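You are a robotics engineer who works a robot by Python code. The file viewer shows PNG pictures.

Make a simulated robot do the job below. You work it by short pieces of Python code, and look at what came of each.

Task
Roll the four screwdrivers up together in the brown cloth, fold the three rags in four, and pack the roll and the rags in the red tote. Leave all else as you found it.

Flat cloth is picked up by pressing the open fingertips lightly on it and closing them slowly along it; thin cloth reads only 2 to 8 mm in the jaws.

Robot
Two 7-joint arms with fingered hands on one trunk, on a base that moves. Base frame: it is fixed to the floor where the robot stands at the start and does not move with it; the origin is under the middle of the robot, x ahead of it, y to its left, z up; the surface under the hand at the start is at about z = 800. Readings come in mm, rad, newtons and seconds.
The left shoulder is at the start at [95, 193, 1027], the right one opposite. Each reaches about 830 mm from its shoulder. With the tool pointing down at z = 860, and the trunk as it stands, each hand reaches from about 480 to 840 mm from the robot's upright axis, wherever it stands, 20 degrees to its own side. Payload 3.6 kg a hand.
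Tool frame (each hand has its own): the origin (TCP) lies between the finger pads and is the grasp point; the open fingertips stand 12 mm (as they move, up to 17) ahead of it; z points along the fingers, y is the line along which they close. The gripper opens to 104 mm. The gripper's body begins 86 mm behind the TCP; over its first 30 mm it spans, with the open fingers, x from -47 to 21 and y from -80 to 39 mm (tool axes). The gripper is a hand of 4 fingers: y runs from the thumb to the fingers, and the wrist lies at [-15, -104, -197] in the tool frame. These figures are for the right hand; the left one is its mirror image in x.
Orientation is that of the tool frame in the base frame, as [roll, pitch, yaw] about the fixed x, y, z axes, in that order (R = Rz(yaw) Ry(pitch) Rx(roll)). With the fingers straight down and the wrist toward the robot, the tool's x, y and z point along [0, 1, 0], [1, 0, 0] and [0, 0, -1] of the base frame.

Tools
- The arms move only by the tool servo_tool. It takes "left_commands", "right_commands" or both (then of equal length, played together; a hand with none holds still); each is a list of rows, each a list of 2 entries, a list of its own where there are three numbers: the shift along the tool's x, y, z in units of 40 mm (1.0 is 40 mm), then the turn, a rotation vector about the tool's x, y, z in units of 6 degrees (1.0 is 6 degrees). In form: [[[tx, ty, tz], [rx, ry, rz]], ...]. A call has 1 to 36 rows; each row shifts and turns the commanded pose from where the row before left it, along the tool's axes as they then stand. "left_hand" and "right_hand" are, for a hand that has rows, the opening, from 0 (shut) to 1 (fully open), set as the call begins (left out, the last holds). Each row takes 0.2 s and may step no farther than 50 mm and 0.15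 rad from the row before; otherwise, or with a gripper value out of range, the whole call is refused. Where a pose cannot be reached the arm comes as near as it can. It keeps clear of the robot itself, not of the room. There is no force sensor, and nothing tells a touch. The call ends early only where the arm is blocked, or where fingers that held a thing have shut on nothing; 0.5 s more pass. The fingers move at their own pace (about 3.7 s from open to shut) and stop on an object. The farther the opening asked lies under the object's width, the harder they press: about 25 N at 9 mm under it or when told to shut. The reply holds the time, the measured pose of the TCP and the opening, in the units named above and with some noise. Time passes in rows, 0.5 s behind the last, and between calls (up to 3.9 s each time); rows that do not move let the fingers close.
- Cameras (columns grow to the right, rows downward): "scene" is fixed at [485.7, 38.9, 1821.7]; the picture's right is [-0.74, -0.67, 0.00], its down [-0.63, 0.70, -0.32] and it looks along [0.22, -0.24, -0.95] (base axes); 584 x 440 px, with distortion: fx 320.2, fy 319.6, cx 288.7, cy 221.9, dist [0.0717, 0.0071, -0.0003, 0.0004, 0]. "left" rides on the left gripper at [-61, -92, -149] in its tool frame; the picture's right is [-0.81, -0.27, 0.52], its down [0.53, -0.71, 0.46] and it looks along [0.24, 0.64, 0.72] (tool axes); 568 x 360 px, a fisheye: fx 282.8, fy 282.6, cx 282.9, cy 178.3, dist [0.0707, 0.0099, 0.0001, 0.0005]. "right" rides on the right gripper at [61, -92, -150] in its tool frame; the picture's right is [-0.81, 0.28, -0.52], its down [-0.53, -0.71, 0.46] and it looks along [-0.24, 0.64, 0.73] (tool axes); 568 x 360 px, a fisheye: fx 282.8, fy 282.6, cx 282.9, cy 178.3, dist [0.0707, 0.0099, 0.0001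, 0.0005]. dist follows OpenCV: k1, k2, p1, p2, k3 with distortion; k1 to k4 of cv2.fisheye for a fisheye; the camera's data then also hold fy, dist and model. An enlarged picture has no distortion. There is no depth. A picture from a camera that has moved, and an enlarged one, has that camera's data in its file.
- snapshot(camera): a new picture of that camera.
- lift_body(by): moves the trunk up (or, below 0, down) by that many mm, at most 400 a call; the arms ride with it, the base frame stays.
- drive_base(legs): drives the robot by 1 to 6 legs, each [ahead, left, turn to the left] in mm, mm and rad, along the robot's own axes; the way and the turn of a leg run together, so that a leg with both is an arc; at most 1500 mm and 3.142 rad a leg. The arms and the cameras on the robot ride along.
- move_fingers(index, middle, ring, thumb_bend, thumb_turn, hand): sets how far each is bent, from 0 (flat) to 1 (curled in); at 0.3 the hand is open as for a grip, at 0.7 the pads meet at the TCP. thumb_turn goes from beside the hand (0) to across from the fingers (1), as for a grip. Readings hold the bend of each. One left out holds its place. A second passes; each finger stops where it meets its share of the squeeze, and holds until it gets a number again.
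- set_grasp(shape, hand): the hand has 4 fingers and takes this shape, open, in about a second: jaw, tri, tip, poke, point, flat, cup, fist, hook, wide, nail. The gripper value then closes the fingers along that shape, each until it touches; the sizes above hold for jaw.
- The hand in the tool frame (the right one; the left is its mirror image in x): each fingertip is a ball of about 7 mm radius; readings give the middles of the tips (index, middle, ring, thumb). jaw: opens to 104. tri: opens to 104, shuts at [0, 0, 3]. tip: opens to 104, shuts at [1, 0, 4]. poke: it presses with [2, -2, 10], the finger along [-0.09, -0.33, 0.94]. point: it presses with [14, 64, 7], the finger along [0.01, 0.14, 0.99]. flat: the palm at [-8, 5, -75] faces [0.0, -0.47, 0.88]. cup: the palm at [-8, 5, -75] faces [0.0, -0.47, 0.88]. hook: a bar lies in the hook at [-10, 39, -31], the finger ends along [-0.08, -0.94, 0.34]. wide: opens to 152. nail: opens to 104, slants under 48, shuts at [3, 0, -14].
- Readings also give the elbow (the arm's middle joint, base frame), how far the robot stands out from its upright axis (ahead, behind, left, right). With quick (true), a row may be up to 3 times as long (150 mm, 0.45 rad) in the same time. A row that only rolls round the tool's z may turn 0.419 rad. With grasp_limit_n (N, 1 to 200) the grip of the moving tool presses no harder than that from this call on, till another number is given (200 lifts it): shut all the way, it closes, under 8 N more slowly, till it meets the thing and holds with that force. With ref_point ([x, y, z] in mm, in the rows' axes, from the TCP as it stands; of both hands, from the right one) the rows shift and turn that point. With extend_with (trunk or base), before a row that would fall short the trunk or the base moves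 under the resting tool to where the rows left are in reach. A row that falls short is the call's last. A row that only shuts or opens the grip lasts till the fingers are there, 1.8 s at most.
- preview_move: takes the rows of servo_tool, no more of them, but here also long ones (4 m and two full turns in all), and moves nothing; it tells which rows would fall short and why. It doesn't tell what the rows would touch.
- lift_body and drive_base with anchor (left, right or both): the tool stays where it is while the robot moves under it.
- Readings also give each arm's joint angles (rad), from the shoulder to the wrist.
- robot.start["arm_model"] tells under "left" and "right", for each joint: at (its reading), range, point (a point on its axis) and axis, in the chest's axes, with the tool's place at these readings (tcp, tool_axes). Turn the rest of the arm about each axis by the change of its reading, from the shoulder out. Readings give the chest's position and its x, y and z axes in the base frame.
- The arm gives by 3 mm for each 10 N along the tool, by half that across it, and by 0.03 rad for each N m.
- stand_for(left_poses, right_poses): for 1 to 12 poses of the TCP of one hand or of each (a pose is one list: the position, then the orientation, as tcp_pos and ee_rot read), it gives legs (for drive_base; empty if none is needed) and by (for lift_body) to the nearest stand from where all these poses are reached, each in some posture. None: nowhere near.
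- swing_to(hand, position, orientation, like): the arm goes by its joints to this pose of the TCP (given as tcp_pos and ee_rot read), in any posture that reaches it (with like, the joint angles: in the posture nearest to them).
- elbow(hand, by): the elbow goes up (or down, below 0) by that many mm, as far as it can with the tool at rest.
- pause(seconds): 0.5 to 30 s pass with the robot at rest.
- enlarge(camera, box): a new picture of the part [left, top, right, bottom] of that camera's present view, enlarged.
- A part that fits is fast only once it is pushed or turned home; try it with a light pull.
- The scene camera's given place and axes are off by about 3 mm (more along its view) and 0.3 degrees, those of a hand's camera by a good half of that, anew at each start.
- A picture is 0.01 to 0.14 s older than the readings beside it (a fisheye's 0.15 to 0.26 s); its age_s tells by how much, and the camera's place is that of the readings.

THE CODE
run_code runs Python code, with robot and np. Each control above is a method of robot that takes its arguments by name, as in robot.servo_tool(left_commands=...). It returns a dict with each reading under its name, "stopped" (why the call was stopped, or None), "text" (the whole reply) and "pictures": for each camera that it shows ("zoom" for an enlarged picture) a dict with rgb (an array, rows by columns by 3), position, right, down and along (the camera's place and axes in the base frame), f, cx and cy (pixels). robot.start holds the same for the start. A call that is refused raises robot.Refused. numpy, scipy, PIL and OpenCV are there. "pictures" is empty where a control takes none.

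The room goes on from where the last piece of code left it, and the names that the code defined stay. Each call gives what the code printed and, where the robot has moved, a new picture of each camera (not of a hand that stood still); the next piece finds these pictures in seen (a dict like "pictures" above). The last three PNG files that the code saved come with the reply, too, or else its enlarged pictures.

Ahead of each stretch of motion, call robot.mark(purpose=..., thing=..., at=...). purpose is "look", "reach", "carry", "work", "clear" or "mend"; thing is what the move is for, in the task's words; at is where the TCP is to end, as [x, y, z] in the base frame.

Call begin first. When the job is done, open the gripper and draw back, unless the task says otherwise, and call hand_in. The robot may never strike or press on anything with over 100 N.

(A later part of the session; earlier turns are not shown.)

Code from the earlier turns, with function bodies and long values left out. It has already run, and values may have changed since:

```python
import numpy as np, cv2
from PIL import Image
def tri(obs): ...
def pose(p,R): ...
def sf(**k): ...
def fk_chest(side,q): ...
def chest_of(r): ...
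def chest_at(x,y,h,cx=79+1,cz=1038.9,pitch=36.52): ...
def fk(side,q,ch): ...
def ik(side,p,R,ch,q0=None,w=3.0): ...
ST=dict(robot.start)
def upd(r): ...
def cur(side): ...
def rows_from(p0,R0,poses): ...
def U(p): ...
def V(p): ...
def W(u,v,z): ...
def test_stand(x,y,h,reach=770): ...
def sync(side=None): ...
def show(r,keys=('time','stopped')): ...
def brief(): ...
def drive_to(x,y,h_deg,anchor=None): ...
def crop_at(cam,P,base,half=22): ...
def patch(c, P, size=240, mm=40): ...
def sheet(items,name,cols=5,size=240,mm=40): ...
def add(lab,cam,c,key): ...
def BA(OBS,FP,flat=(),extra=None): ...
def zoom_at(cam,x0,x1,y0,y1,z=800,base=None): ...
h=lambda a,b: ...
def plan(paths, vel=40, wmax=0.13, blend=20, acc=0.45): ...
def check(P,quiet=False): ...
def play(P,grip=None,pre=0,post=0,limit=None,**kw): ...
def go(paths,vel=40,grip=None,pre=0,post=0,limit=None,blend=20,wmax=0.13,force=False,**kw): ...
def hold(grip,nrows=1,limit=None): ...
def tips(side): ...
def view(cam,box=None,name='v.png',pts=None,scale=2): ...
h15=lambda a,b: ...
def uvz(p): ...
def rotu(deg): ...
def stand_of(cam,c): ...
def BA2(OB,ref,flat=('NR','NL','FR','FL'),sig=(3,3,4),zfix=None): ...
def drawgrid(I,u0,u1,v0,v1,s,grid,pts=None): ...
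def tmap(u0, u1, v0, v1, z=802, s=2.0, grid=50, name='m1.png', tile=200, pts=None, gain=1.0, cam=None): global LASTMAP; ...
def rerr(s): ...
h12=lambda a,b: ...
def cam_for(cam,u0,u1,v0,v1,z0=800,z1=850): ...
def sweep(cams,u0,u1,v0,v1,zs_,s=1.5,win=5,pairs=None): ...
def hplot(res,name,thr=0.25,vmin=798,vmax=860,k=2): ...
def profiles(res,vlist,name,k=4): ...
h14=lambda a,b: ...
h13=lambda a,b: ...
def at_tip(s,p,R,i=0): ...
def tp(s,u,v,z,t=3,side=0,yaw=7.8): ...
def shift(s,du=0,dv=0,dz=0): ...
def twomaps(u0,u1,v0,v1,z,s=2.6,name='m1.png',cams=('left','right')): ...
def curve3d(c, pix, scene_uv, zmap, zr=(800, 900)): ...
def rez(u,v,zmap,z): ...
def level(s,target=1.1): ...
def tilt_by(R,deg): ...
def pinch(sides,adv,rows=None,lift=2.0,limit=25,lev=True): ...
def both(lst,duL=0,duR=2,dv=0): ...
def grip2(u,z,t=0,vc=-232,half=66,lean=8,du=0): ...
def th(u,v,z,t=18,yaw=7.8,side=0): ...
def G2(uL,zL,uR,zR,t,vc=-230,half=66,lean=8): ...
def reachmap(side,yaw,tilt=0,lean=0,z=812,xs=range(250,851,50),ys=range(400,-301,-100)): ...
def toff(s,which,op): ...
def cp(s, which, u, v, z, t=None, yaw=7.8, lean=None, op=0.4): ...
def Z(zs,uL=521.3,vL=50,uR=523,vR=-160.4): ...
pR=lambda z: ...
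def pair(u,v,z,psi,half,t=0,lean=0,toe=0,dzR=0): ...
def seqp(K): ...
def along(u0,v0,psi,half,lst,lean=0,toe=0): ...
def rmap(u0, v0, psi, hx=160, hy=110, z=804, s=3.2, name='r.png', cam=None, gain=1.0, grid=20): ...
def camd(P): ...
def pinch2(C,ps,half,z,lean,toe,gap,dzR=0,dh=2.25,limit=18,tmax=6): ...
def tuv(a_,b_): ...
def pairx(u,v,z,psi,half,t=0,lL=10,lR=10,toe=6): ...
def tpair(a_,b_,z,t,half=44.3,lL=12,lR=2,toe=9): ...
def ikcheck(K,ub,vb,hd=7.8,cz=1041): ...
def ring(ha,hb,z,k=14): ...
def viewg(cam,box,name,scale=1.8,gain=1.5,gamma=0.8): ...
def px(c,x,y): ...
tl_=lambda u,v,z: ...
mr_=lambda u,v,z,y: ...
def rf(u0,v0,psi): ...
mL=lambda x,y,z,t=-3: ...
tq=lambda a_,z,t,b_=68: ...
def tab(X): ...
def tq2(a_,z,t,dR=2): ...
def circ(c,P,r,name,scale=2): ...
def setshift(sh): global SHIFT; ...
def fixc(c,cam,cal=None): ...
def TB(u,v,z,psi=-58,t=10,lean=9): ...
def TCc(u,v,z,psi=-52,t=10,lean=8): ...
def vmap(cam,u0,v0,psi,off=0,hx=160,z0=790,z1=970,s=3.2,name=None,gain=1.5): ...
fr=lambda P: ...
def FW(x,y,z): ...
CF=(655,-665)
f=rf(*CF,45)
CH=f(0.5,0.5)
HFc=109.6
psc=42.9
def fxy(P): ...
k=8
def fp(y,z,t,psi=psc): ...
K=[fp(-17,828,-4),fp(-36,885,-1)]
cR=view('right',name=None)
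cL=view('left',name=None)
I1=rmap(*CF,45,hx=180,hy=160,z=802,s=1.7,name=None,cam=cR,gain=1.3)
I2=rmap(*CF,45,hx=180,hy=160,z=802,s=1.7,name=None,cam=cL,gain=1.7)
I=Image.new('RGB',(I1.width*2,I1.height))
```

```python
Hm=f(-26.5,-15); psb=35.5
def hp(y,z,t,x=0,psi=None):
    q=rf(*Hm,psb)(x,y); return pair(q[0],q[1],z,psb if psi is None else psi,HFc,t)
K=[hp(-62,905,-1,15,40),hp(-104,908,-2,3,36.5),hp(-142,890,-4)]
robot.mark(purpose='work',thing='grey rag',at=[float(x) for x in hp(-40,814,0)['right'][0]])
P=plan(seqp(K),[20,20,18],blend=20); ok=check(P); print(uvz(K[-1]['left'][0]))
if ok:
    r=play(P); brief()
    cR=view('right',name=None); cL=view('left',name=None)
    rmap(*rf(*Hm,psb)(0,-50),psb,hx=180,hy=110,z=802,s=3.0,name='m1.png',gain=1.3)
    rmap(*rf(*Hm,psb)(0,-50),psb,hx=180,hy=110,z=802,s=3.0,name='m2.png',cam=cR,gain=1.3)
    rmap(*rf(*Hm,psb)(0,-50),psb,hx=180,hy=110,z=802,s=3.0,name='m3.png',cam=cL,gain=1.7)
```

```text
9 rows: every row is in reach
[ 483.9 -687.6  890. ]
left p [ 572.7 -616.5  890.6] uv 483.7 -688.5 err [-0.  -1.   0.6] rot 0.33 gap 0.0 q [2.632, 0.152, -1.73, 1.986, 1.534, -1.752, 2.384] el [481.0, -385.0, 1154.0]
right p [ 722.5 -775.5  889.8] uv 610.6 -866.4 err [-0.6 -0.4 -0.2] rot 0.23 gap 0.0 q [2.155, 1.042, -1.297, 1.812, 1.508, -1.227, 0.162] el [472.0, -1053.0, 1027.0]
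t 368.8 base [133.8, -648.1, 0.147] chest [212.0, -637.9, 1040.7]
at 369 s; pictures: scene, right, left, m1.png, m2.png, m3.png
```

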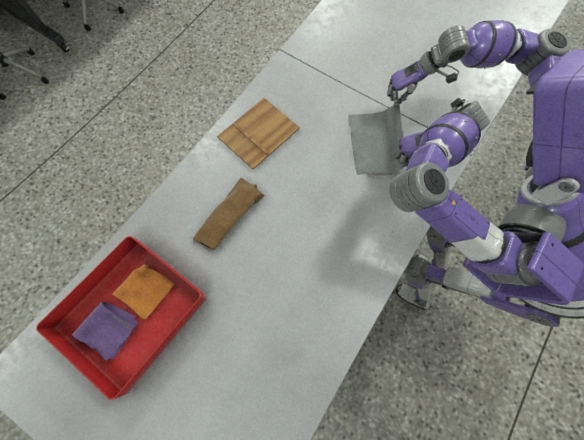

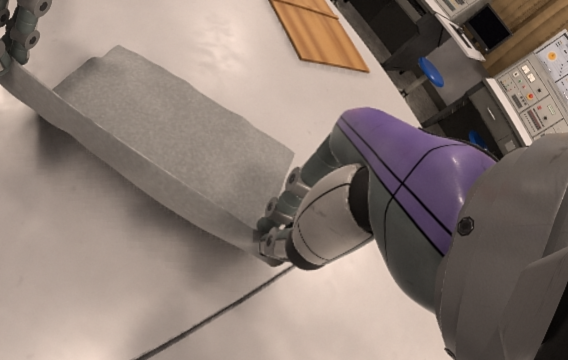

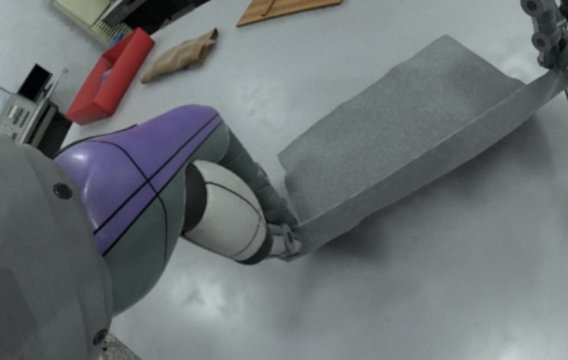

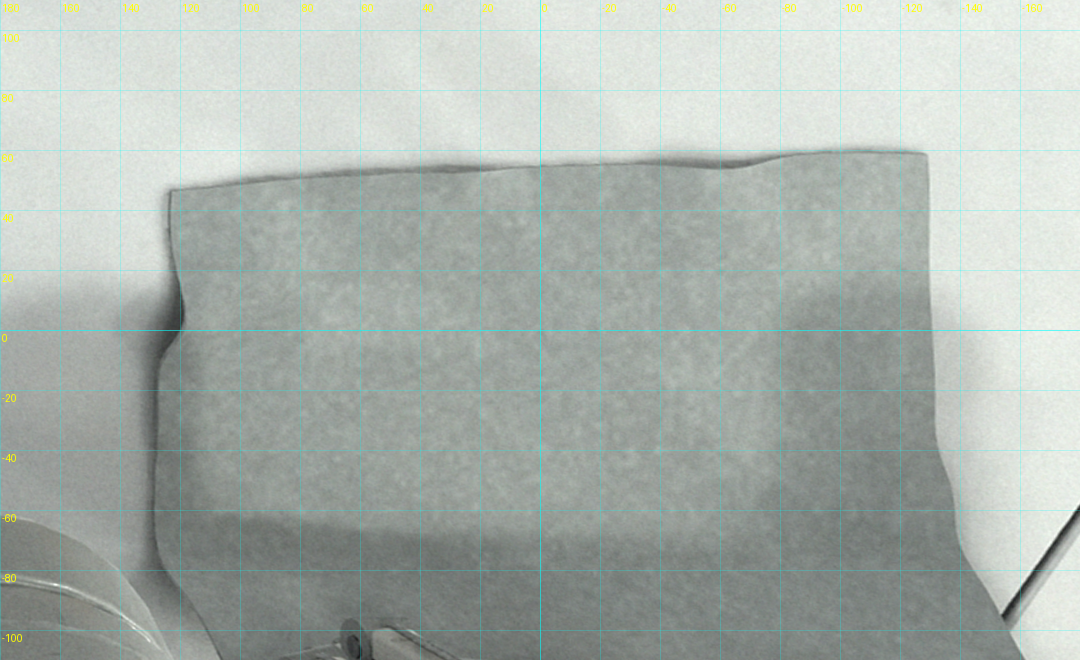

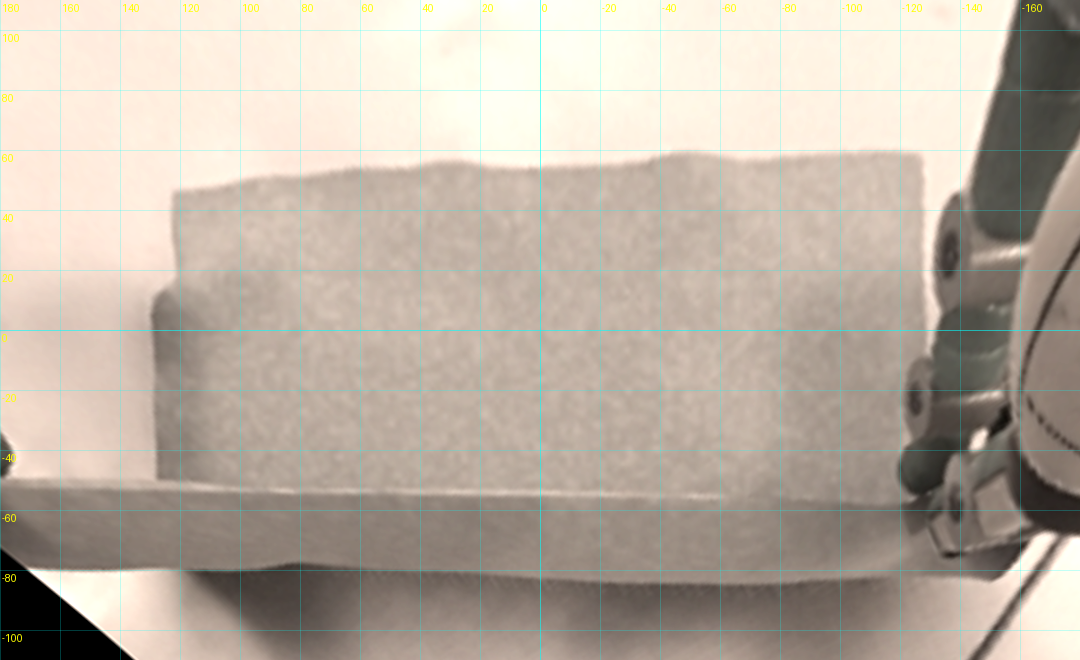

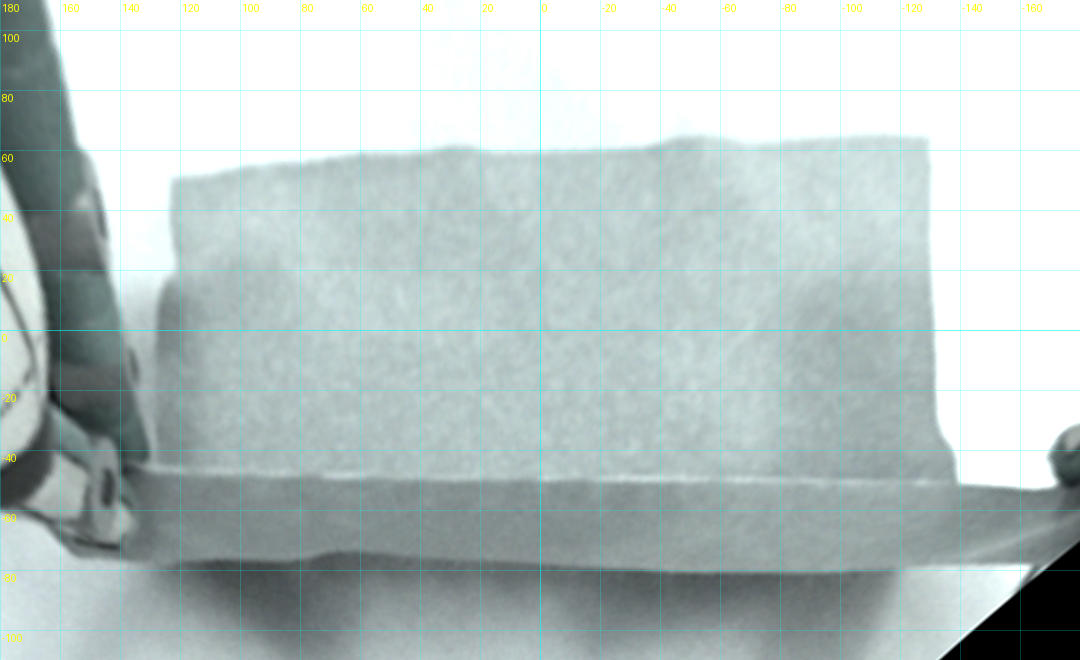

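```python
Hm=rf(*Hm,psb)(-2,4.5); psb=37.2
K=[hp(-115,893,-2),hp(-82,881,1),hp(-54,855,4),hp(-36,827,5),hp(-39,816,4)]
P=plan(seqp(K),[20,20,20,16,8],blend=12); ok=check(P)
if ok:
    r=play(P); brief()
    cR=view('right',name=None); cL=view('left',name=None)
    CM=rf(*Hm,psb)(0,-60)
    rmap(*CM,psb,hx=180,hy=110,z=804,s=3.0,name='m1.png',gain=1.3)
    rmap(*CM,psb,hx=180,hy=110,z=804,s=3.0,name='m2.png',cam=cR,gain=1.3)
    rmap(*CM,psb,hx=180,hy=110,z=804,s=3.0,name='m3.png',cam=cL,gain=1.7)
```

```text
10 rows: every row is in reach
left p [ 651.1 -547.6  817.1] uv 570.8 -630.9 err [ 0.3 -1.2  1.1] rot 0.1 gap 0.0 q [2.525, 0.22, -1.979, 1.894, 1.222, -1.632, 2.311] el [490.0, -361.0, 1115.0]
right p [ 805.2 -701.6  815.9] uv 702.5 -804.4 err [-0.6 -0.2 -0.1] rot 0.15 gap 0.0 q [2.007, 0.785, -1.34, 1.504, 1.381, -0.932, 0.065] el [519.0, -991.0, 987.0]
t 371.5 base [133.8, -648.0, 0.147] chest [212.0, -637.9, 1040.3]
at 372 s; pictures: scene, right, left, m1.png, m2.png, m3.png
```

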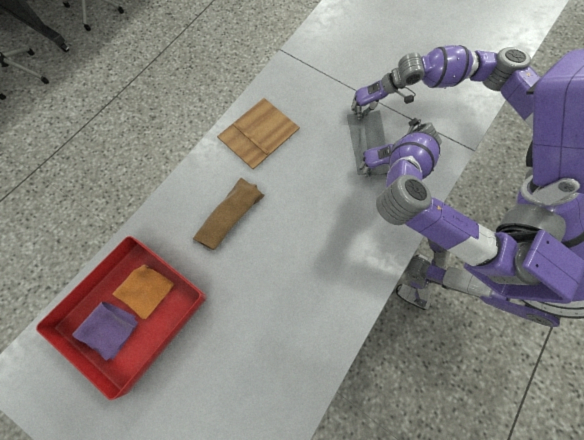

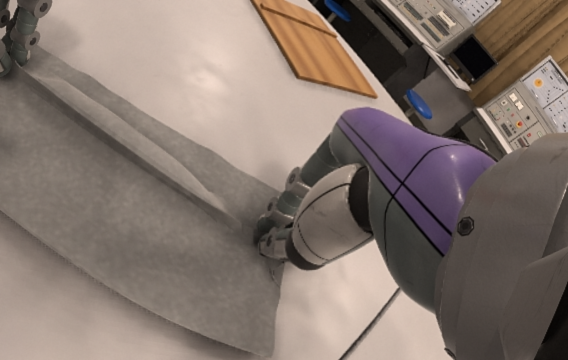

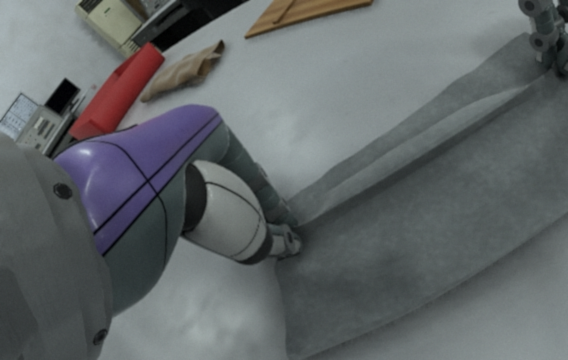

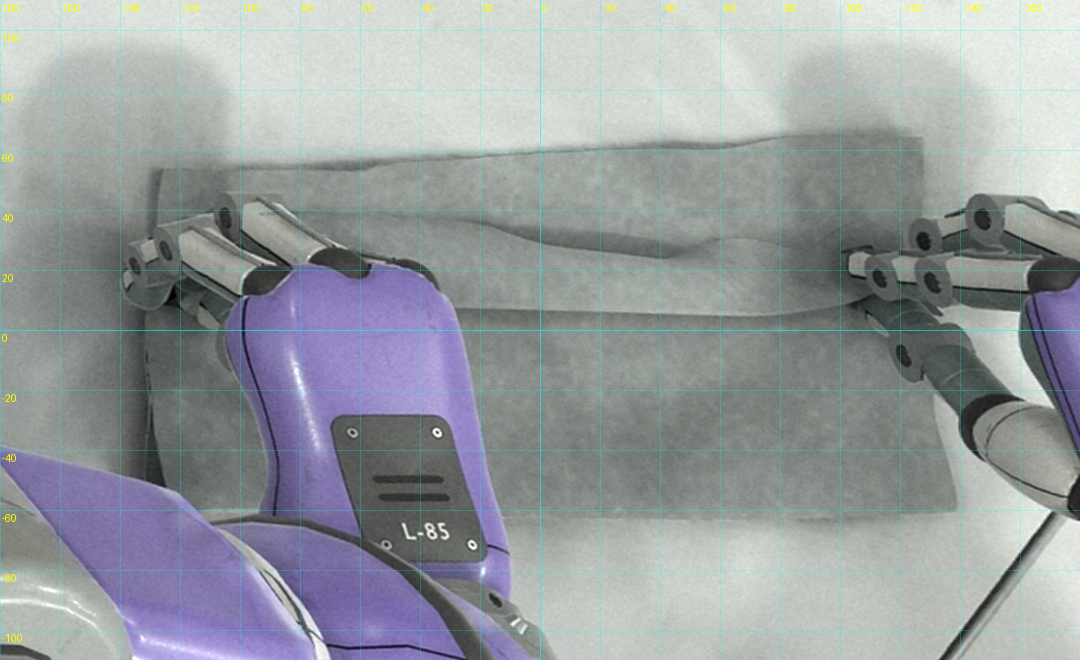

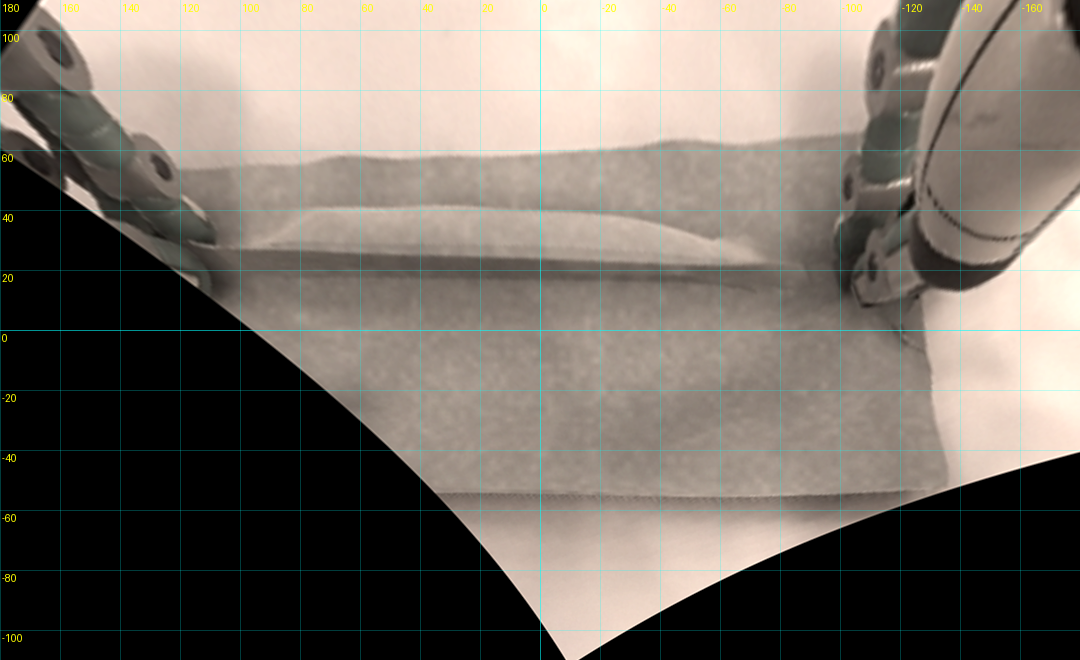

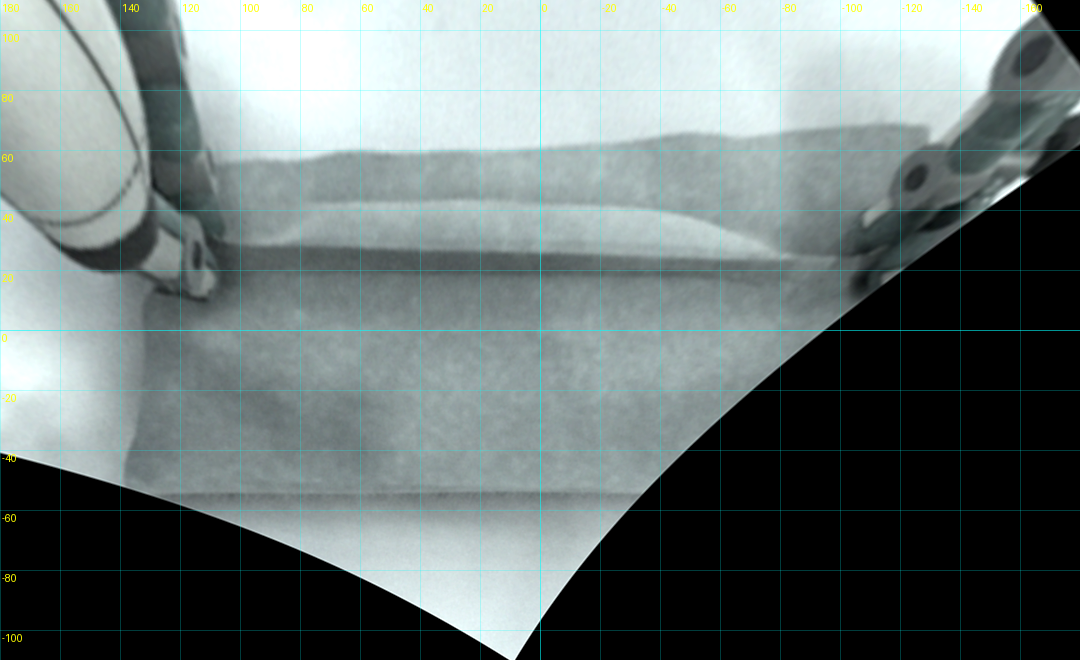

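```python
K=[hp(-39+min(16,2.8*(i+0.5)),816+max(0,i-5)*4,3) for i in range(8)]
robot.mark(purpose='clear',thing='grey rag',at=[float(x) for x in K[-1]['right'][0]])
r=play(seqp(K),grip={'left':0.6,'right':0.6})
print(ST['left_finger_gap'],ST['right_finger_gap'])
cR=view('right',name='a1.png'); cL=view('left',name='a2.png')
rmap(*CM,psb,hx=180,hy=110,z=804,s=3.0,name='m1.png',gain=1.3)
```

```text
62.9 63.5
at 374 s; pictures: scene, right, left, a1.png, a2.png, m1.png
```

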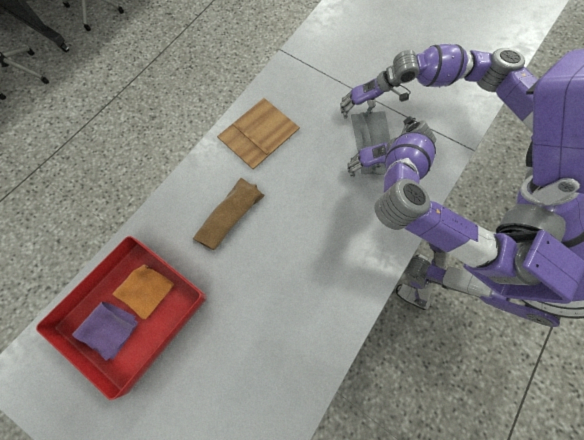

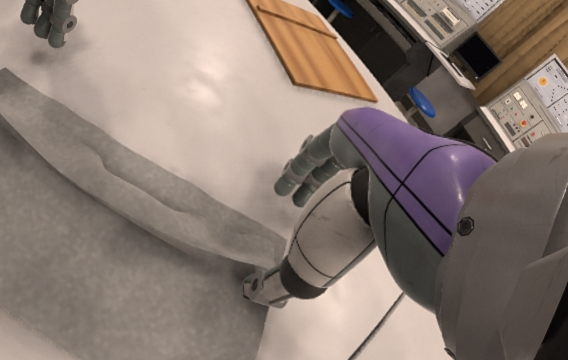

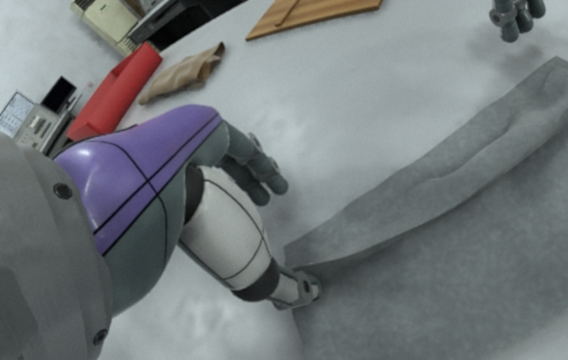

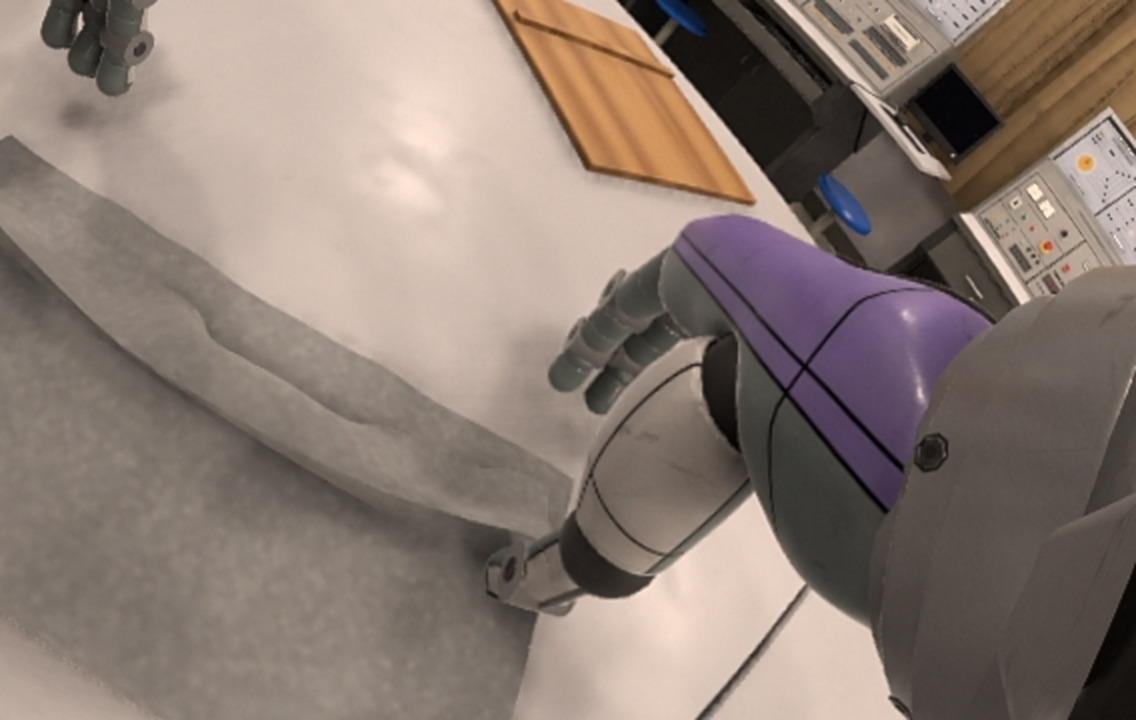

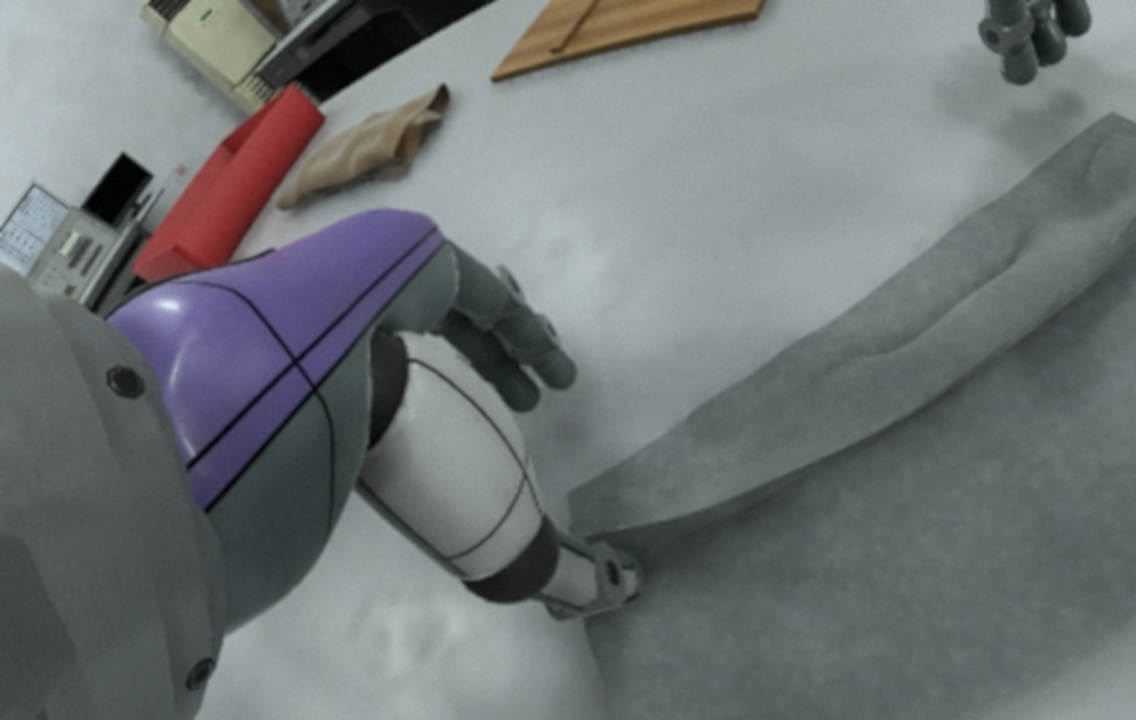

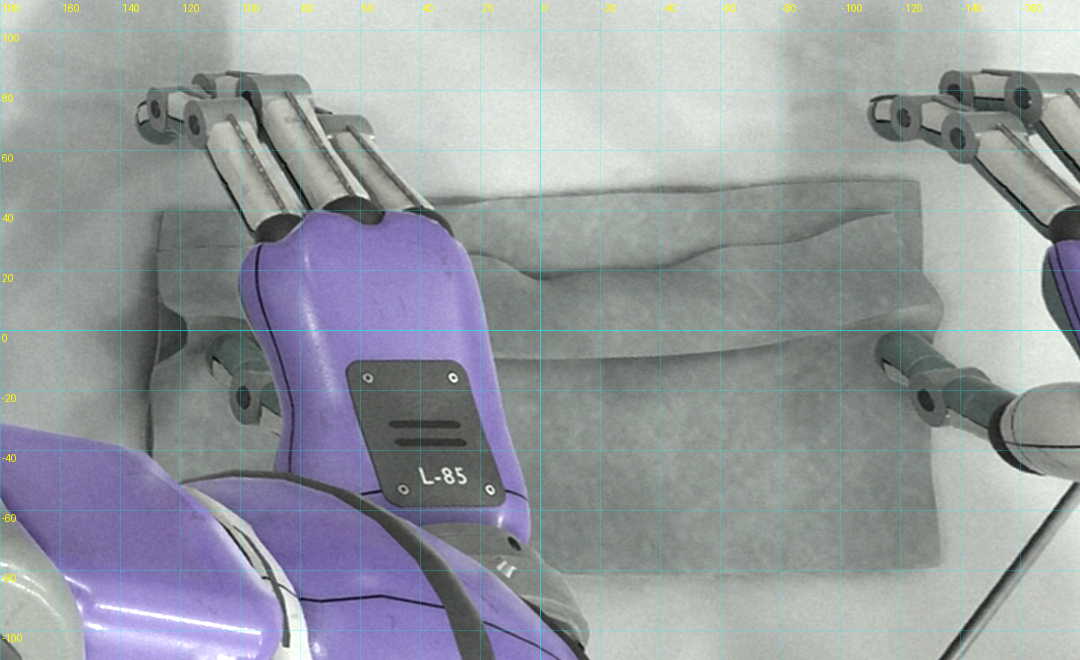

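```python
rmap(*CM,psb,hx=160,hy=90,z=804,s=3.4,name='m2.png',cam=cR,gain=1.3)
rmap(*CM,psb,hx=160,hy=90,z=804,s=3.4,name='m3.png',cam=cL,gain=1.7)
def mxy(P):
    a_=np.radians(psb); d=uvz(P)[:2]-CM; return np.array([d@[-np.sin(a_),np.cos(a_)],d@[np.cos(a_),np.sin(a_)],P[2]]).round(1)
for s in('left','right'): print(s,[mxy(t_).tolist() for t_ in tips(s)])
cS=viewg('scene',[342,100,402,180],'a3.png',scale=2.4,gain=1.5,gamma=0.95)
print(mxy(np.array(cS['position'])),mxy(np.array(cL['position'])),mxy(np.array(cR['position'])))
```

```text
left [[102.5, 74.9, 822.8], [119.9, 76.9, 822.4], [136.4, 75.9, 826.1], [108.1, -1.4, 819.6]]
right [[-103.5, 75.1, 822.2], [-121.2, 74.6, 821.8], [-136.6, 75.4, 826.0], [-109.3, -2.6, 819.5]]
[ 646.8  320.5 1826.8] [ 48.4 -63.3 969.3] [-48.8 -64.  972.8]
at 374 s; pictures: m2.png, m3.png, a3.png
```

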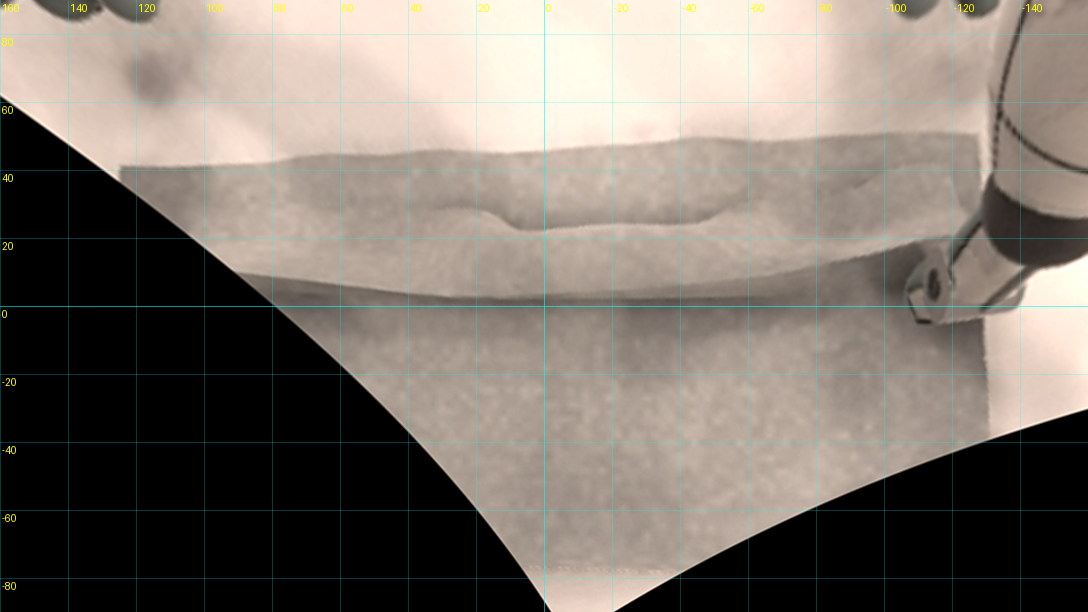

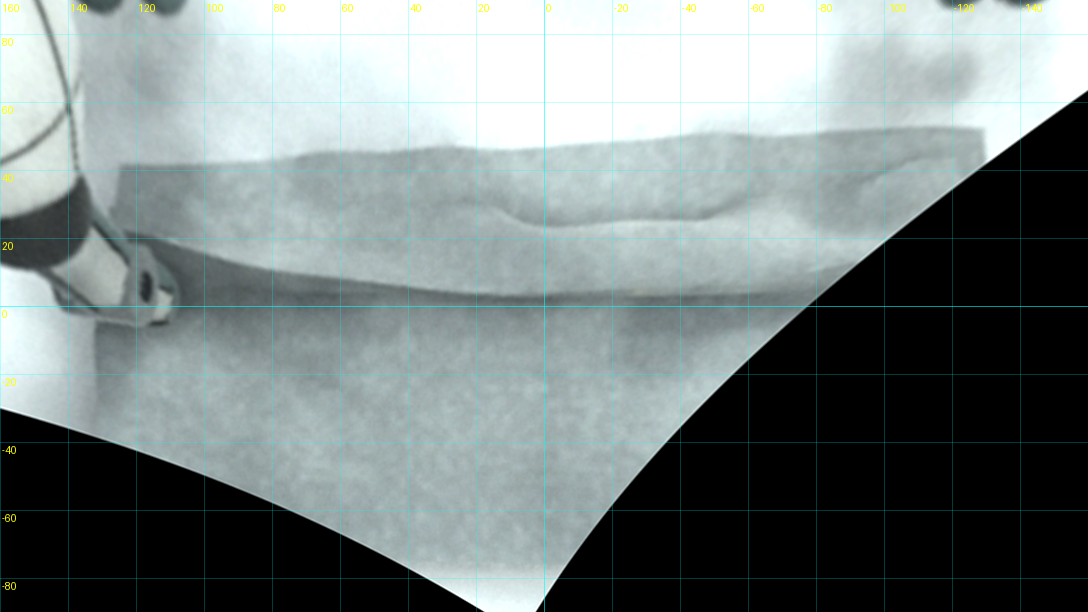

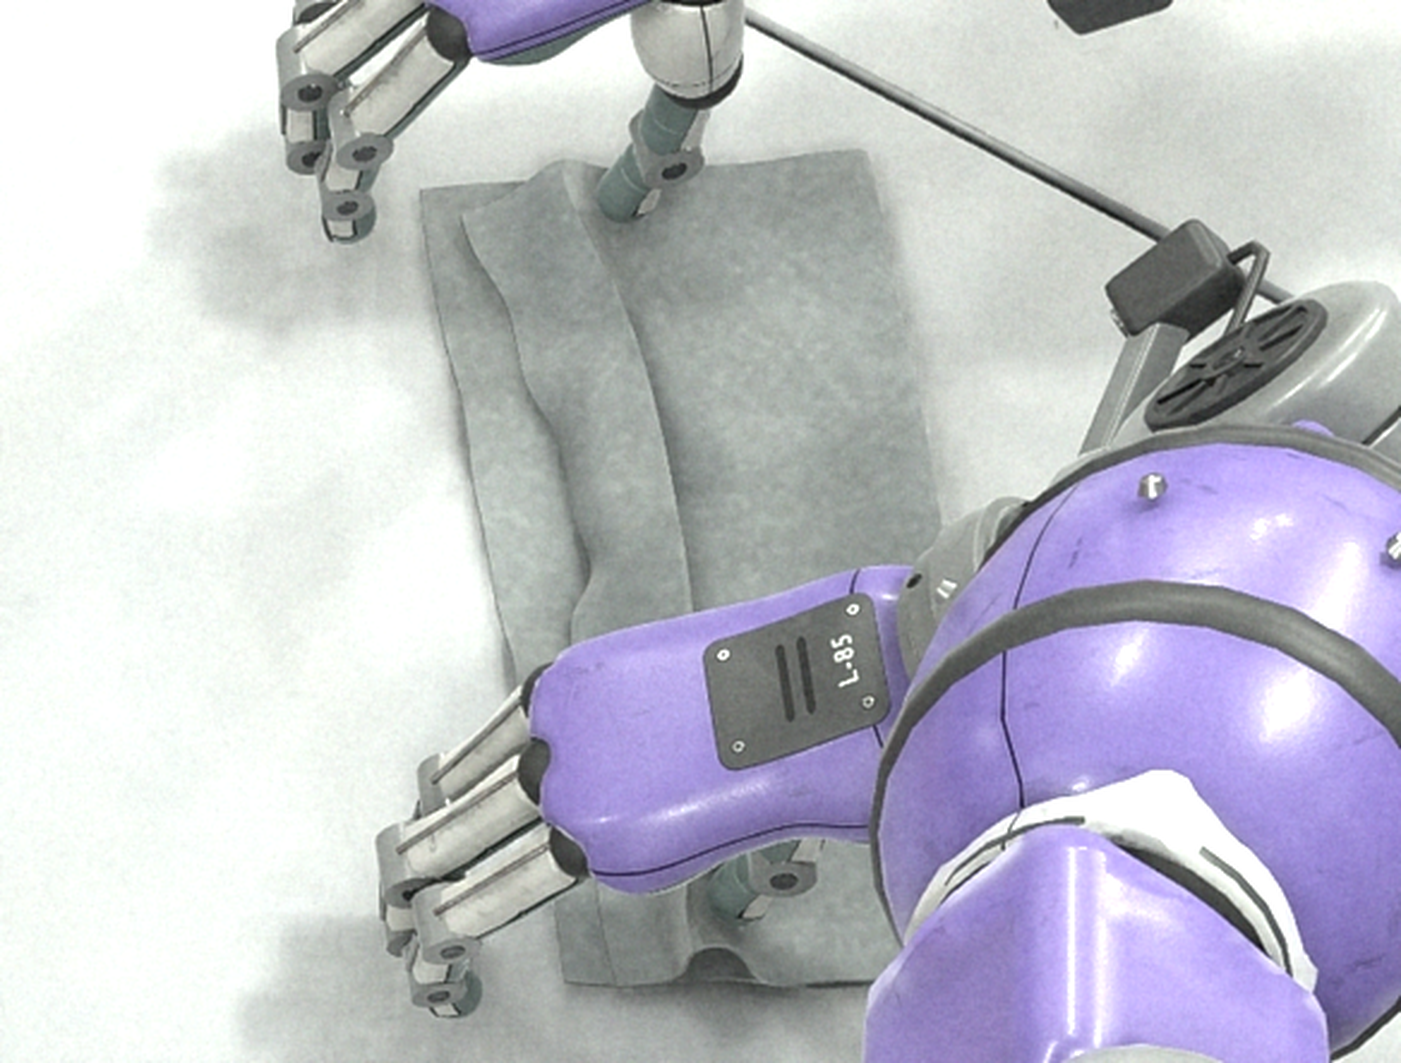

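```python
fm=rf(*CM,psb)
def st(xh,y,z,t=8,lean=9,toe=4,x0=-4):
    return {'left':cp('left','t',*fm(x0+xh,y),z,t=t,yaw=7.8+psb-toe,lean=lean,op=0.6),'right':cp('right','t',*fm(x0-xh,y),z,t=t,yaw=7.8+psb+toe,lean=lean,op=0.6)}
K=[st(95,-17,821,5,3,1),st(60,-22,818,8),st(58,-14,814,8),st(58,20,813,8),st(58,40,813,8),st(58,46,832,8)]
robot.mark(purpose='work',thing='grey rag',at=[float(x) for x in K[-1]['right'][0]])
P=plan(seqp(K),[18,20,10,10,10,14],blend=8); ok=check(P); print(camd(P))
if ok:
    r=play(P); brief()
    cR=view('right',name=None); cL=view('left',name=None)
    rmap(*CM,psb,hx=180,hy=110,z=804,s=3.0,name='m1.png',gain=1.3)
    rmap(*CM,psb,hx=180,hy=110,z=804,s=3.0,name='m2.png',cam=cR,gain=1.3)
    rmap(*CM,psb,hx=180,hy=110,z=804,s=3.0,name='m3.png',cam=cL,gain=1.7)
```

```text
12 rows: every row is in reach
[93, 84, 69, 57, 54, 54, 54, 54, 54, 54, 54, 54]
left p [ 736.  -543.   840.7] uv 655.5 -637.9 err [0.2 0.1 0.9] rot 0.29 gap 62.9 q [2.527, 0.253, -1.997, 1.726, 1.056, -1.436, 2.176] el [487.0, -350.0, 1115.0]
right p [ 814.7 -622.   839.9] uv 722.7 -726.8 err [-0.  -0.   0.1] rot 0.16 gap 63.5 q [2.014, 0.597, -1.281, 1.295, 1.569, -0.922, -0.063] el [545.0, -938.0, 985.0]
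t 376.3 base [133.8, -648.0, 0.147] chest [212.0, -637.7, 1040.8]
at 376 s; pictures: scene, right, left, m1.png, m2.png, m3.png
```

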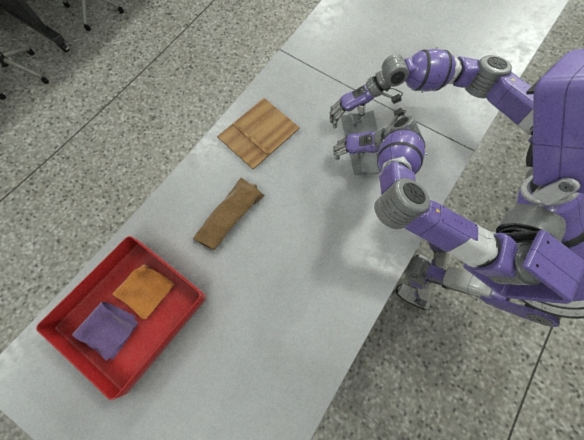

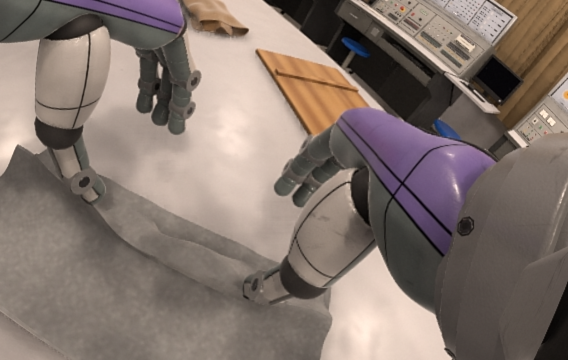

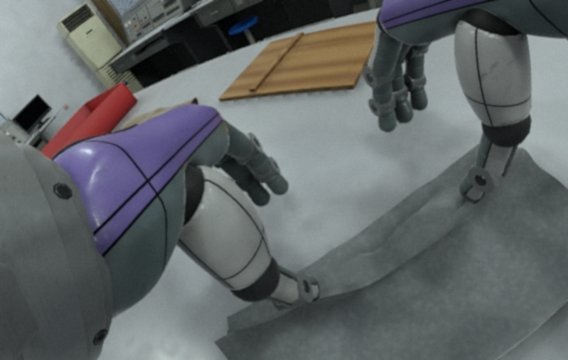

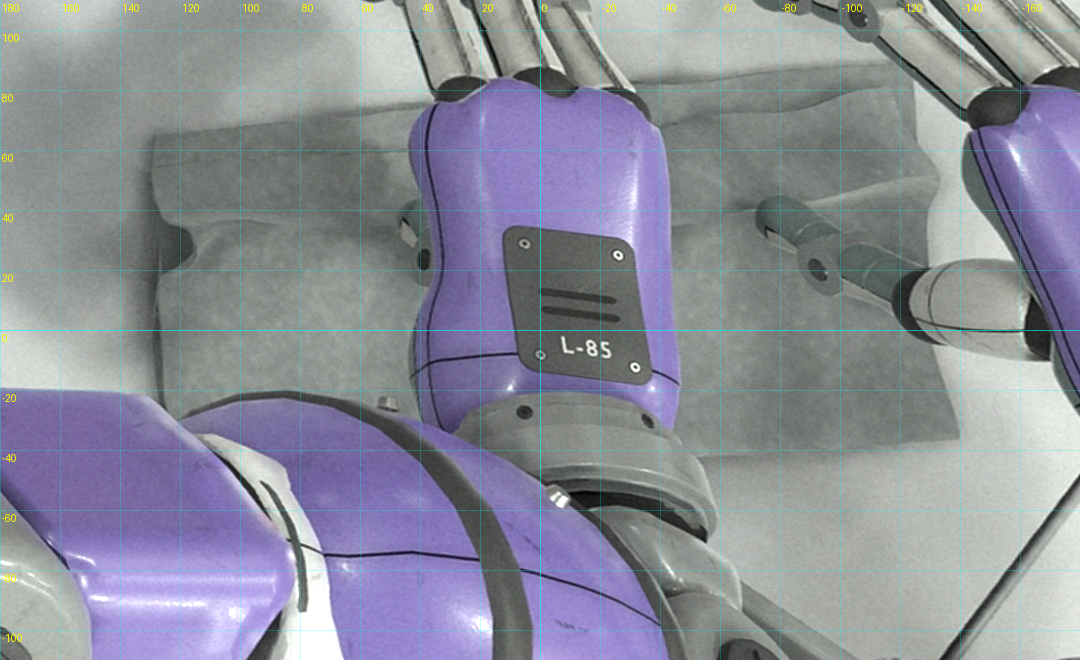

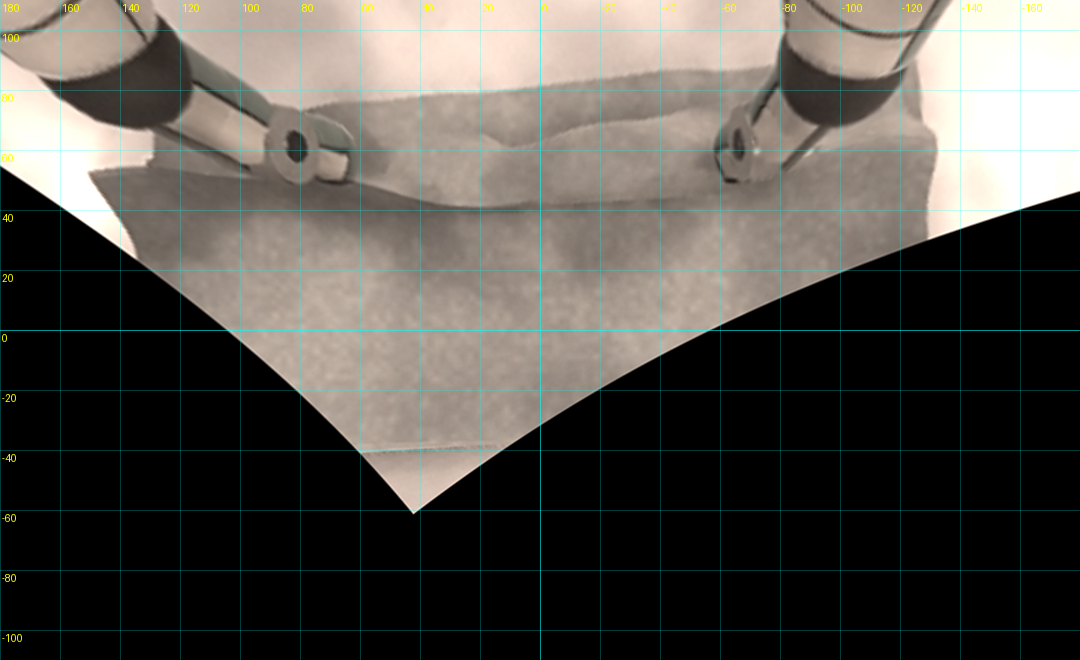

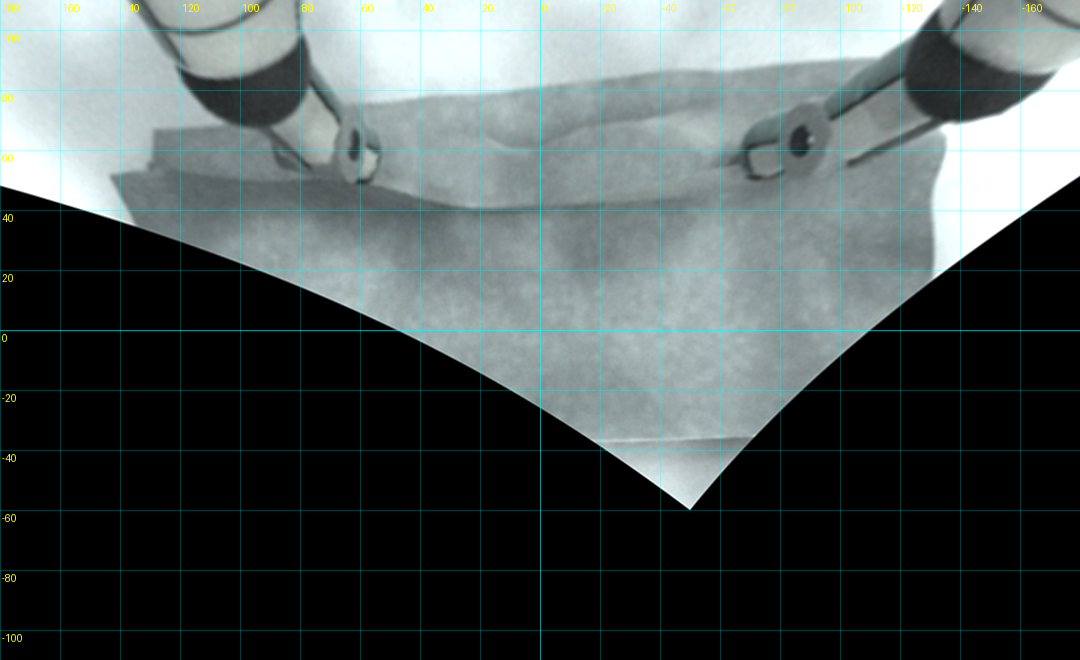

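```python
def st2(xl,yl,xr,yr,z,t=8,lean=10,toe=5):
    return {'left':cp('left','t',*fm(xl,yl),z,t=t,yaw=7.8+psb-toe,lean=lean,op=0.6),'right':cp('right','t',*fm(xr,yr),z,t=t,yaw=7.8+psb+toe,lean=lean,op=0.6)}
K=[st2(49,39,-55,42,829),st2(49,39,-55,42,811.5),st2(85,41,-88,48,811,8,7,3),st2(118,41,-116,55,811,8,4,1),st2(121,41,-119,55,836,8,4,1)]
robot.mark(purpose='work',thing='grey rag',at=[float(x) for x in K[-1]['right'][0]])
P=plan(seqp(K),[10,8,12,12,14],blend=5); ok=check(P); print(camd(P))
if ok:
    r=play(P); brief()
    cR=view('right',name=None); cL=view('left',name=None)
    rmap(*CM,psb,hx=180,hy=110,z=804,s=3.0,name='m1.png',gain=1.3)
    rmap(*CM,psb,hx=180,hy=110,z=804,s=3.0,name='m2.png',cam=cR,gain=1.3)
    rmap(*CM,psb,hx=180,hy=110,z=804,s=3.0,name='m3.png',cam=cL,gain=1.7)
```

```text
11 rows: every row is in reach
[51, 50, 51, 64, 79, 94, 108, 122, 136, 140, 143]
left p [ 683.  -498.8  844.4] uv 609.0 -586.9 err [-0.7 -0.8  0.6] rot 0.21 gap 62.9 q [2.599, 0.361, -2.026, 1.936, 1.117, -1.552, 2.234] el [469.0, -319.0, 1131.0]
right p [ 861.8 -656.9  843.7] uv 764.7 -767.8 err [-0.8  0.2 -0.1] rot 0.24 gap 63.5 q [2.039, 0.559, -1.255, 1.121, 1.532, -0.941, -0.168] el [550.0, -926.0, 990.0]
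t 379.0 base [133.8, -648.0, 0.147] chest [212.2, -637.8, 1039.7]
at 379 s; pictures: scene, right, left, m1.png, m2.png, m3.png
```

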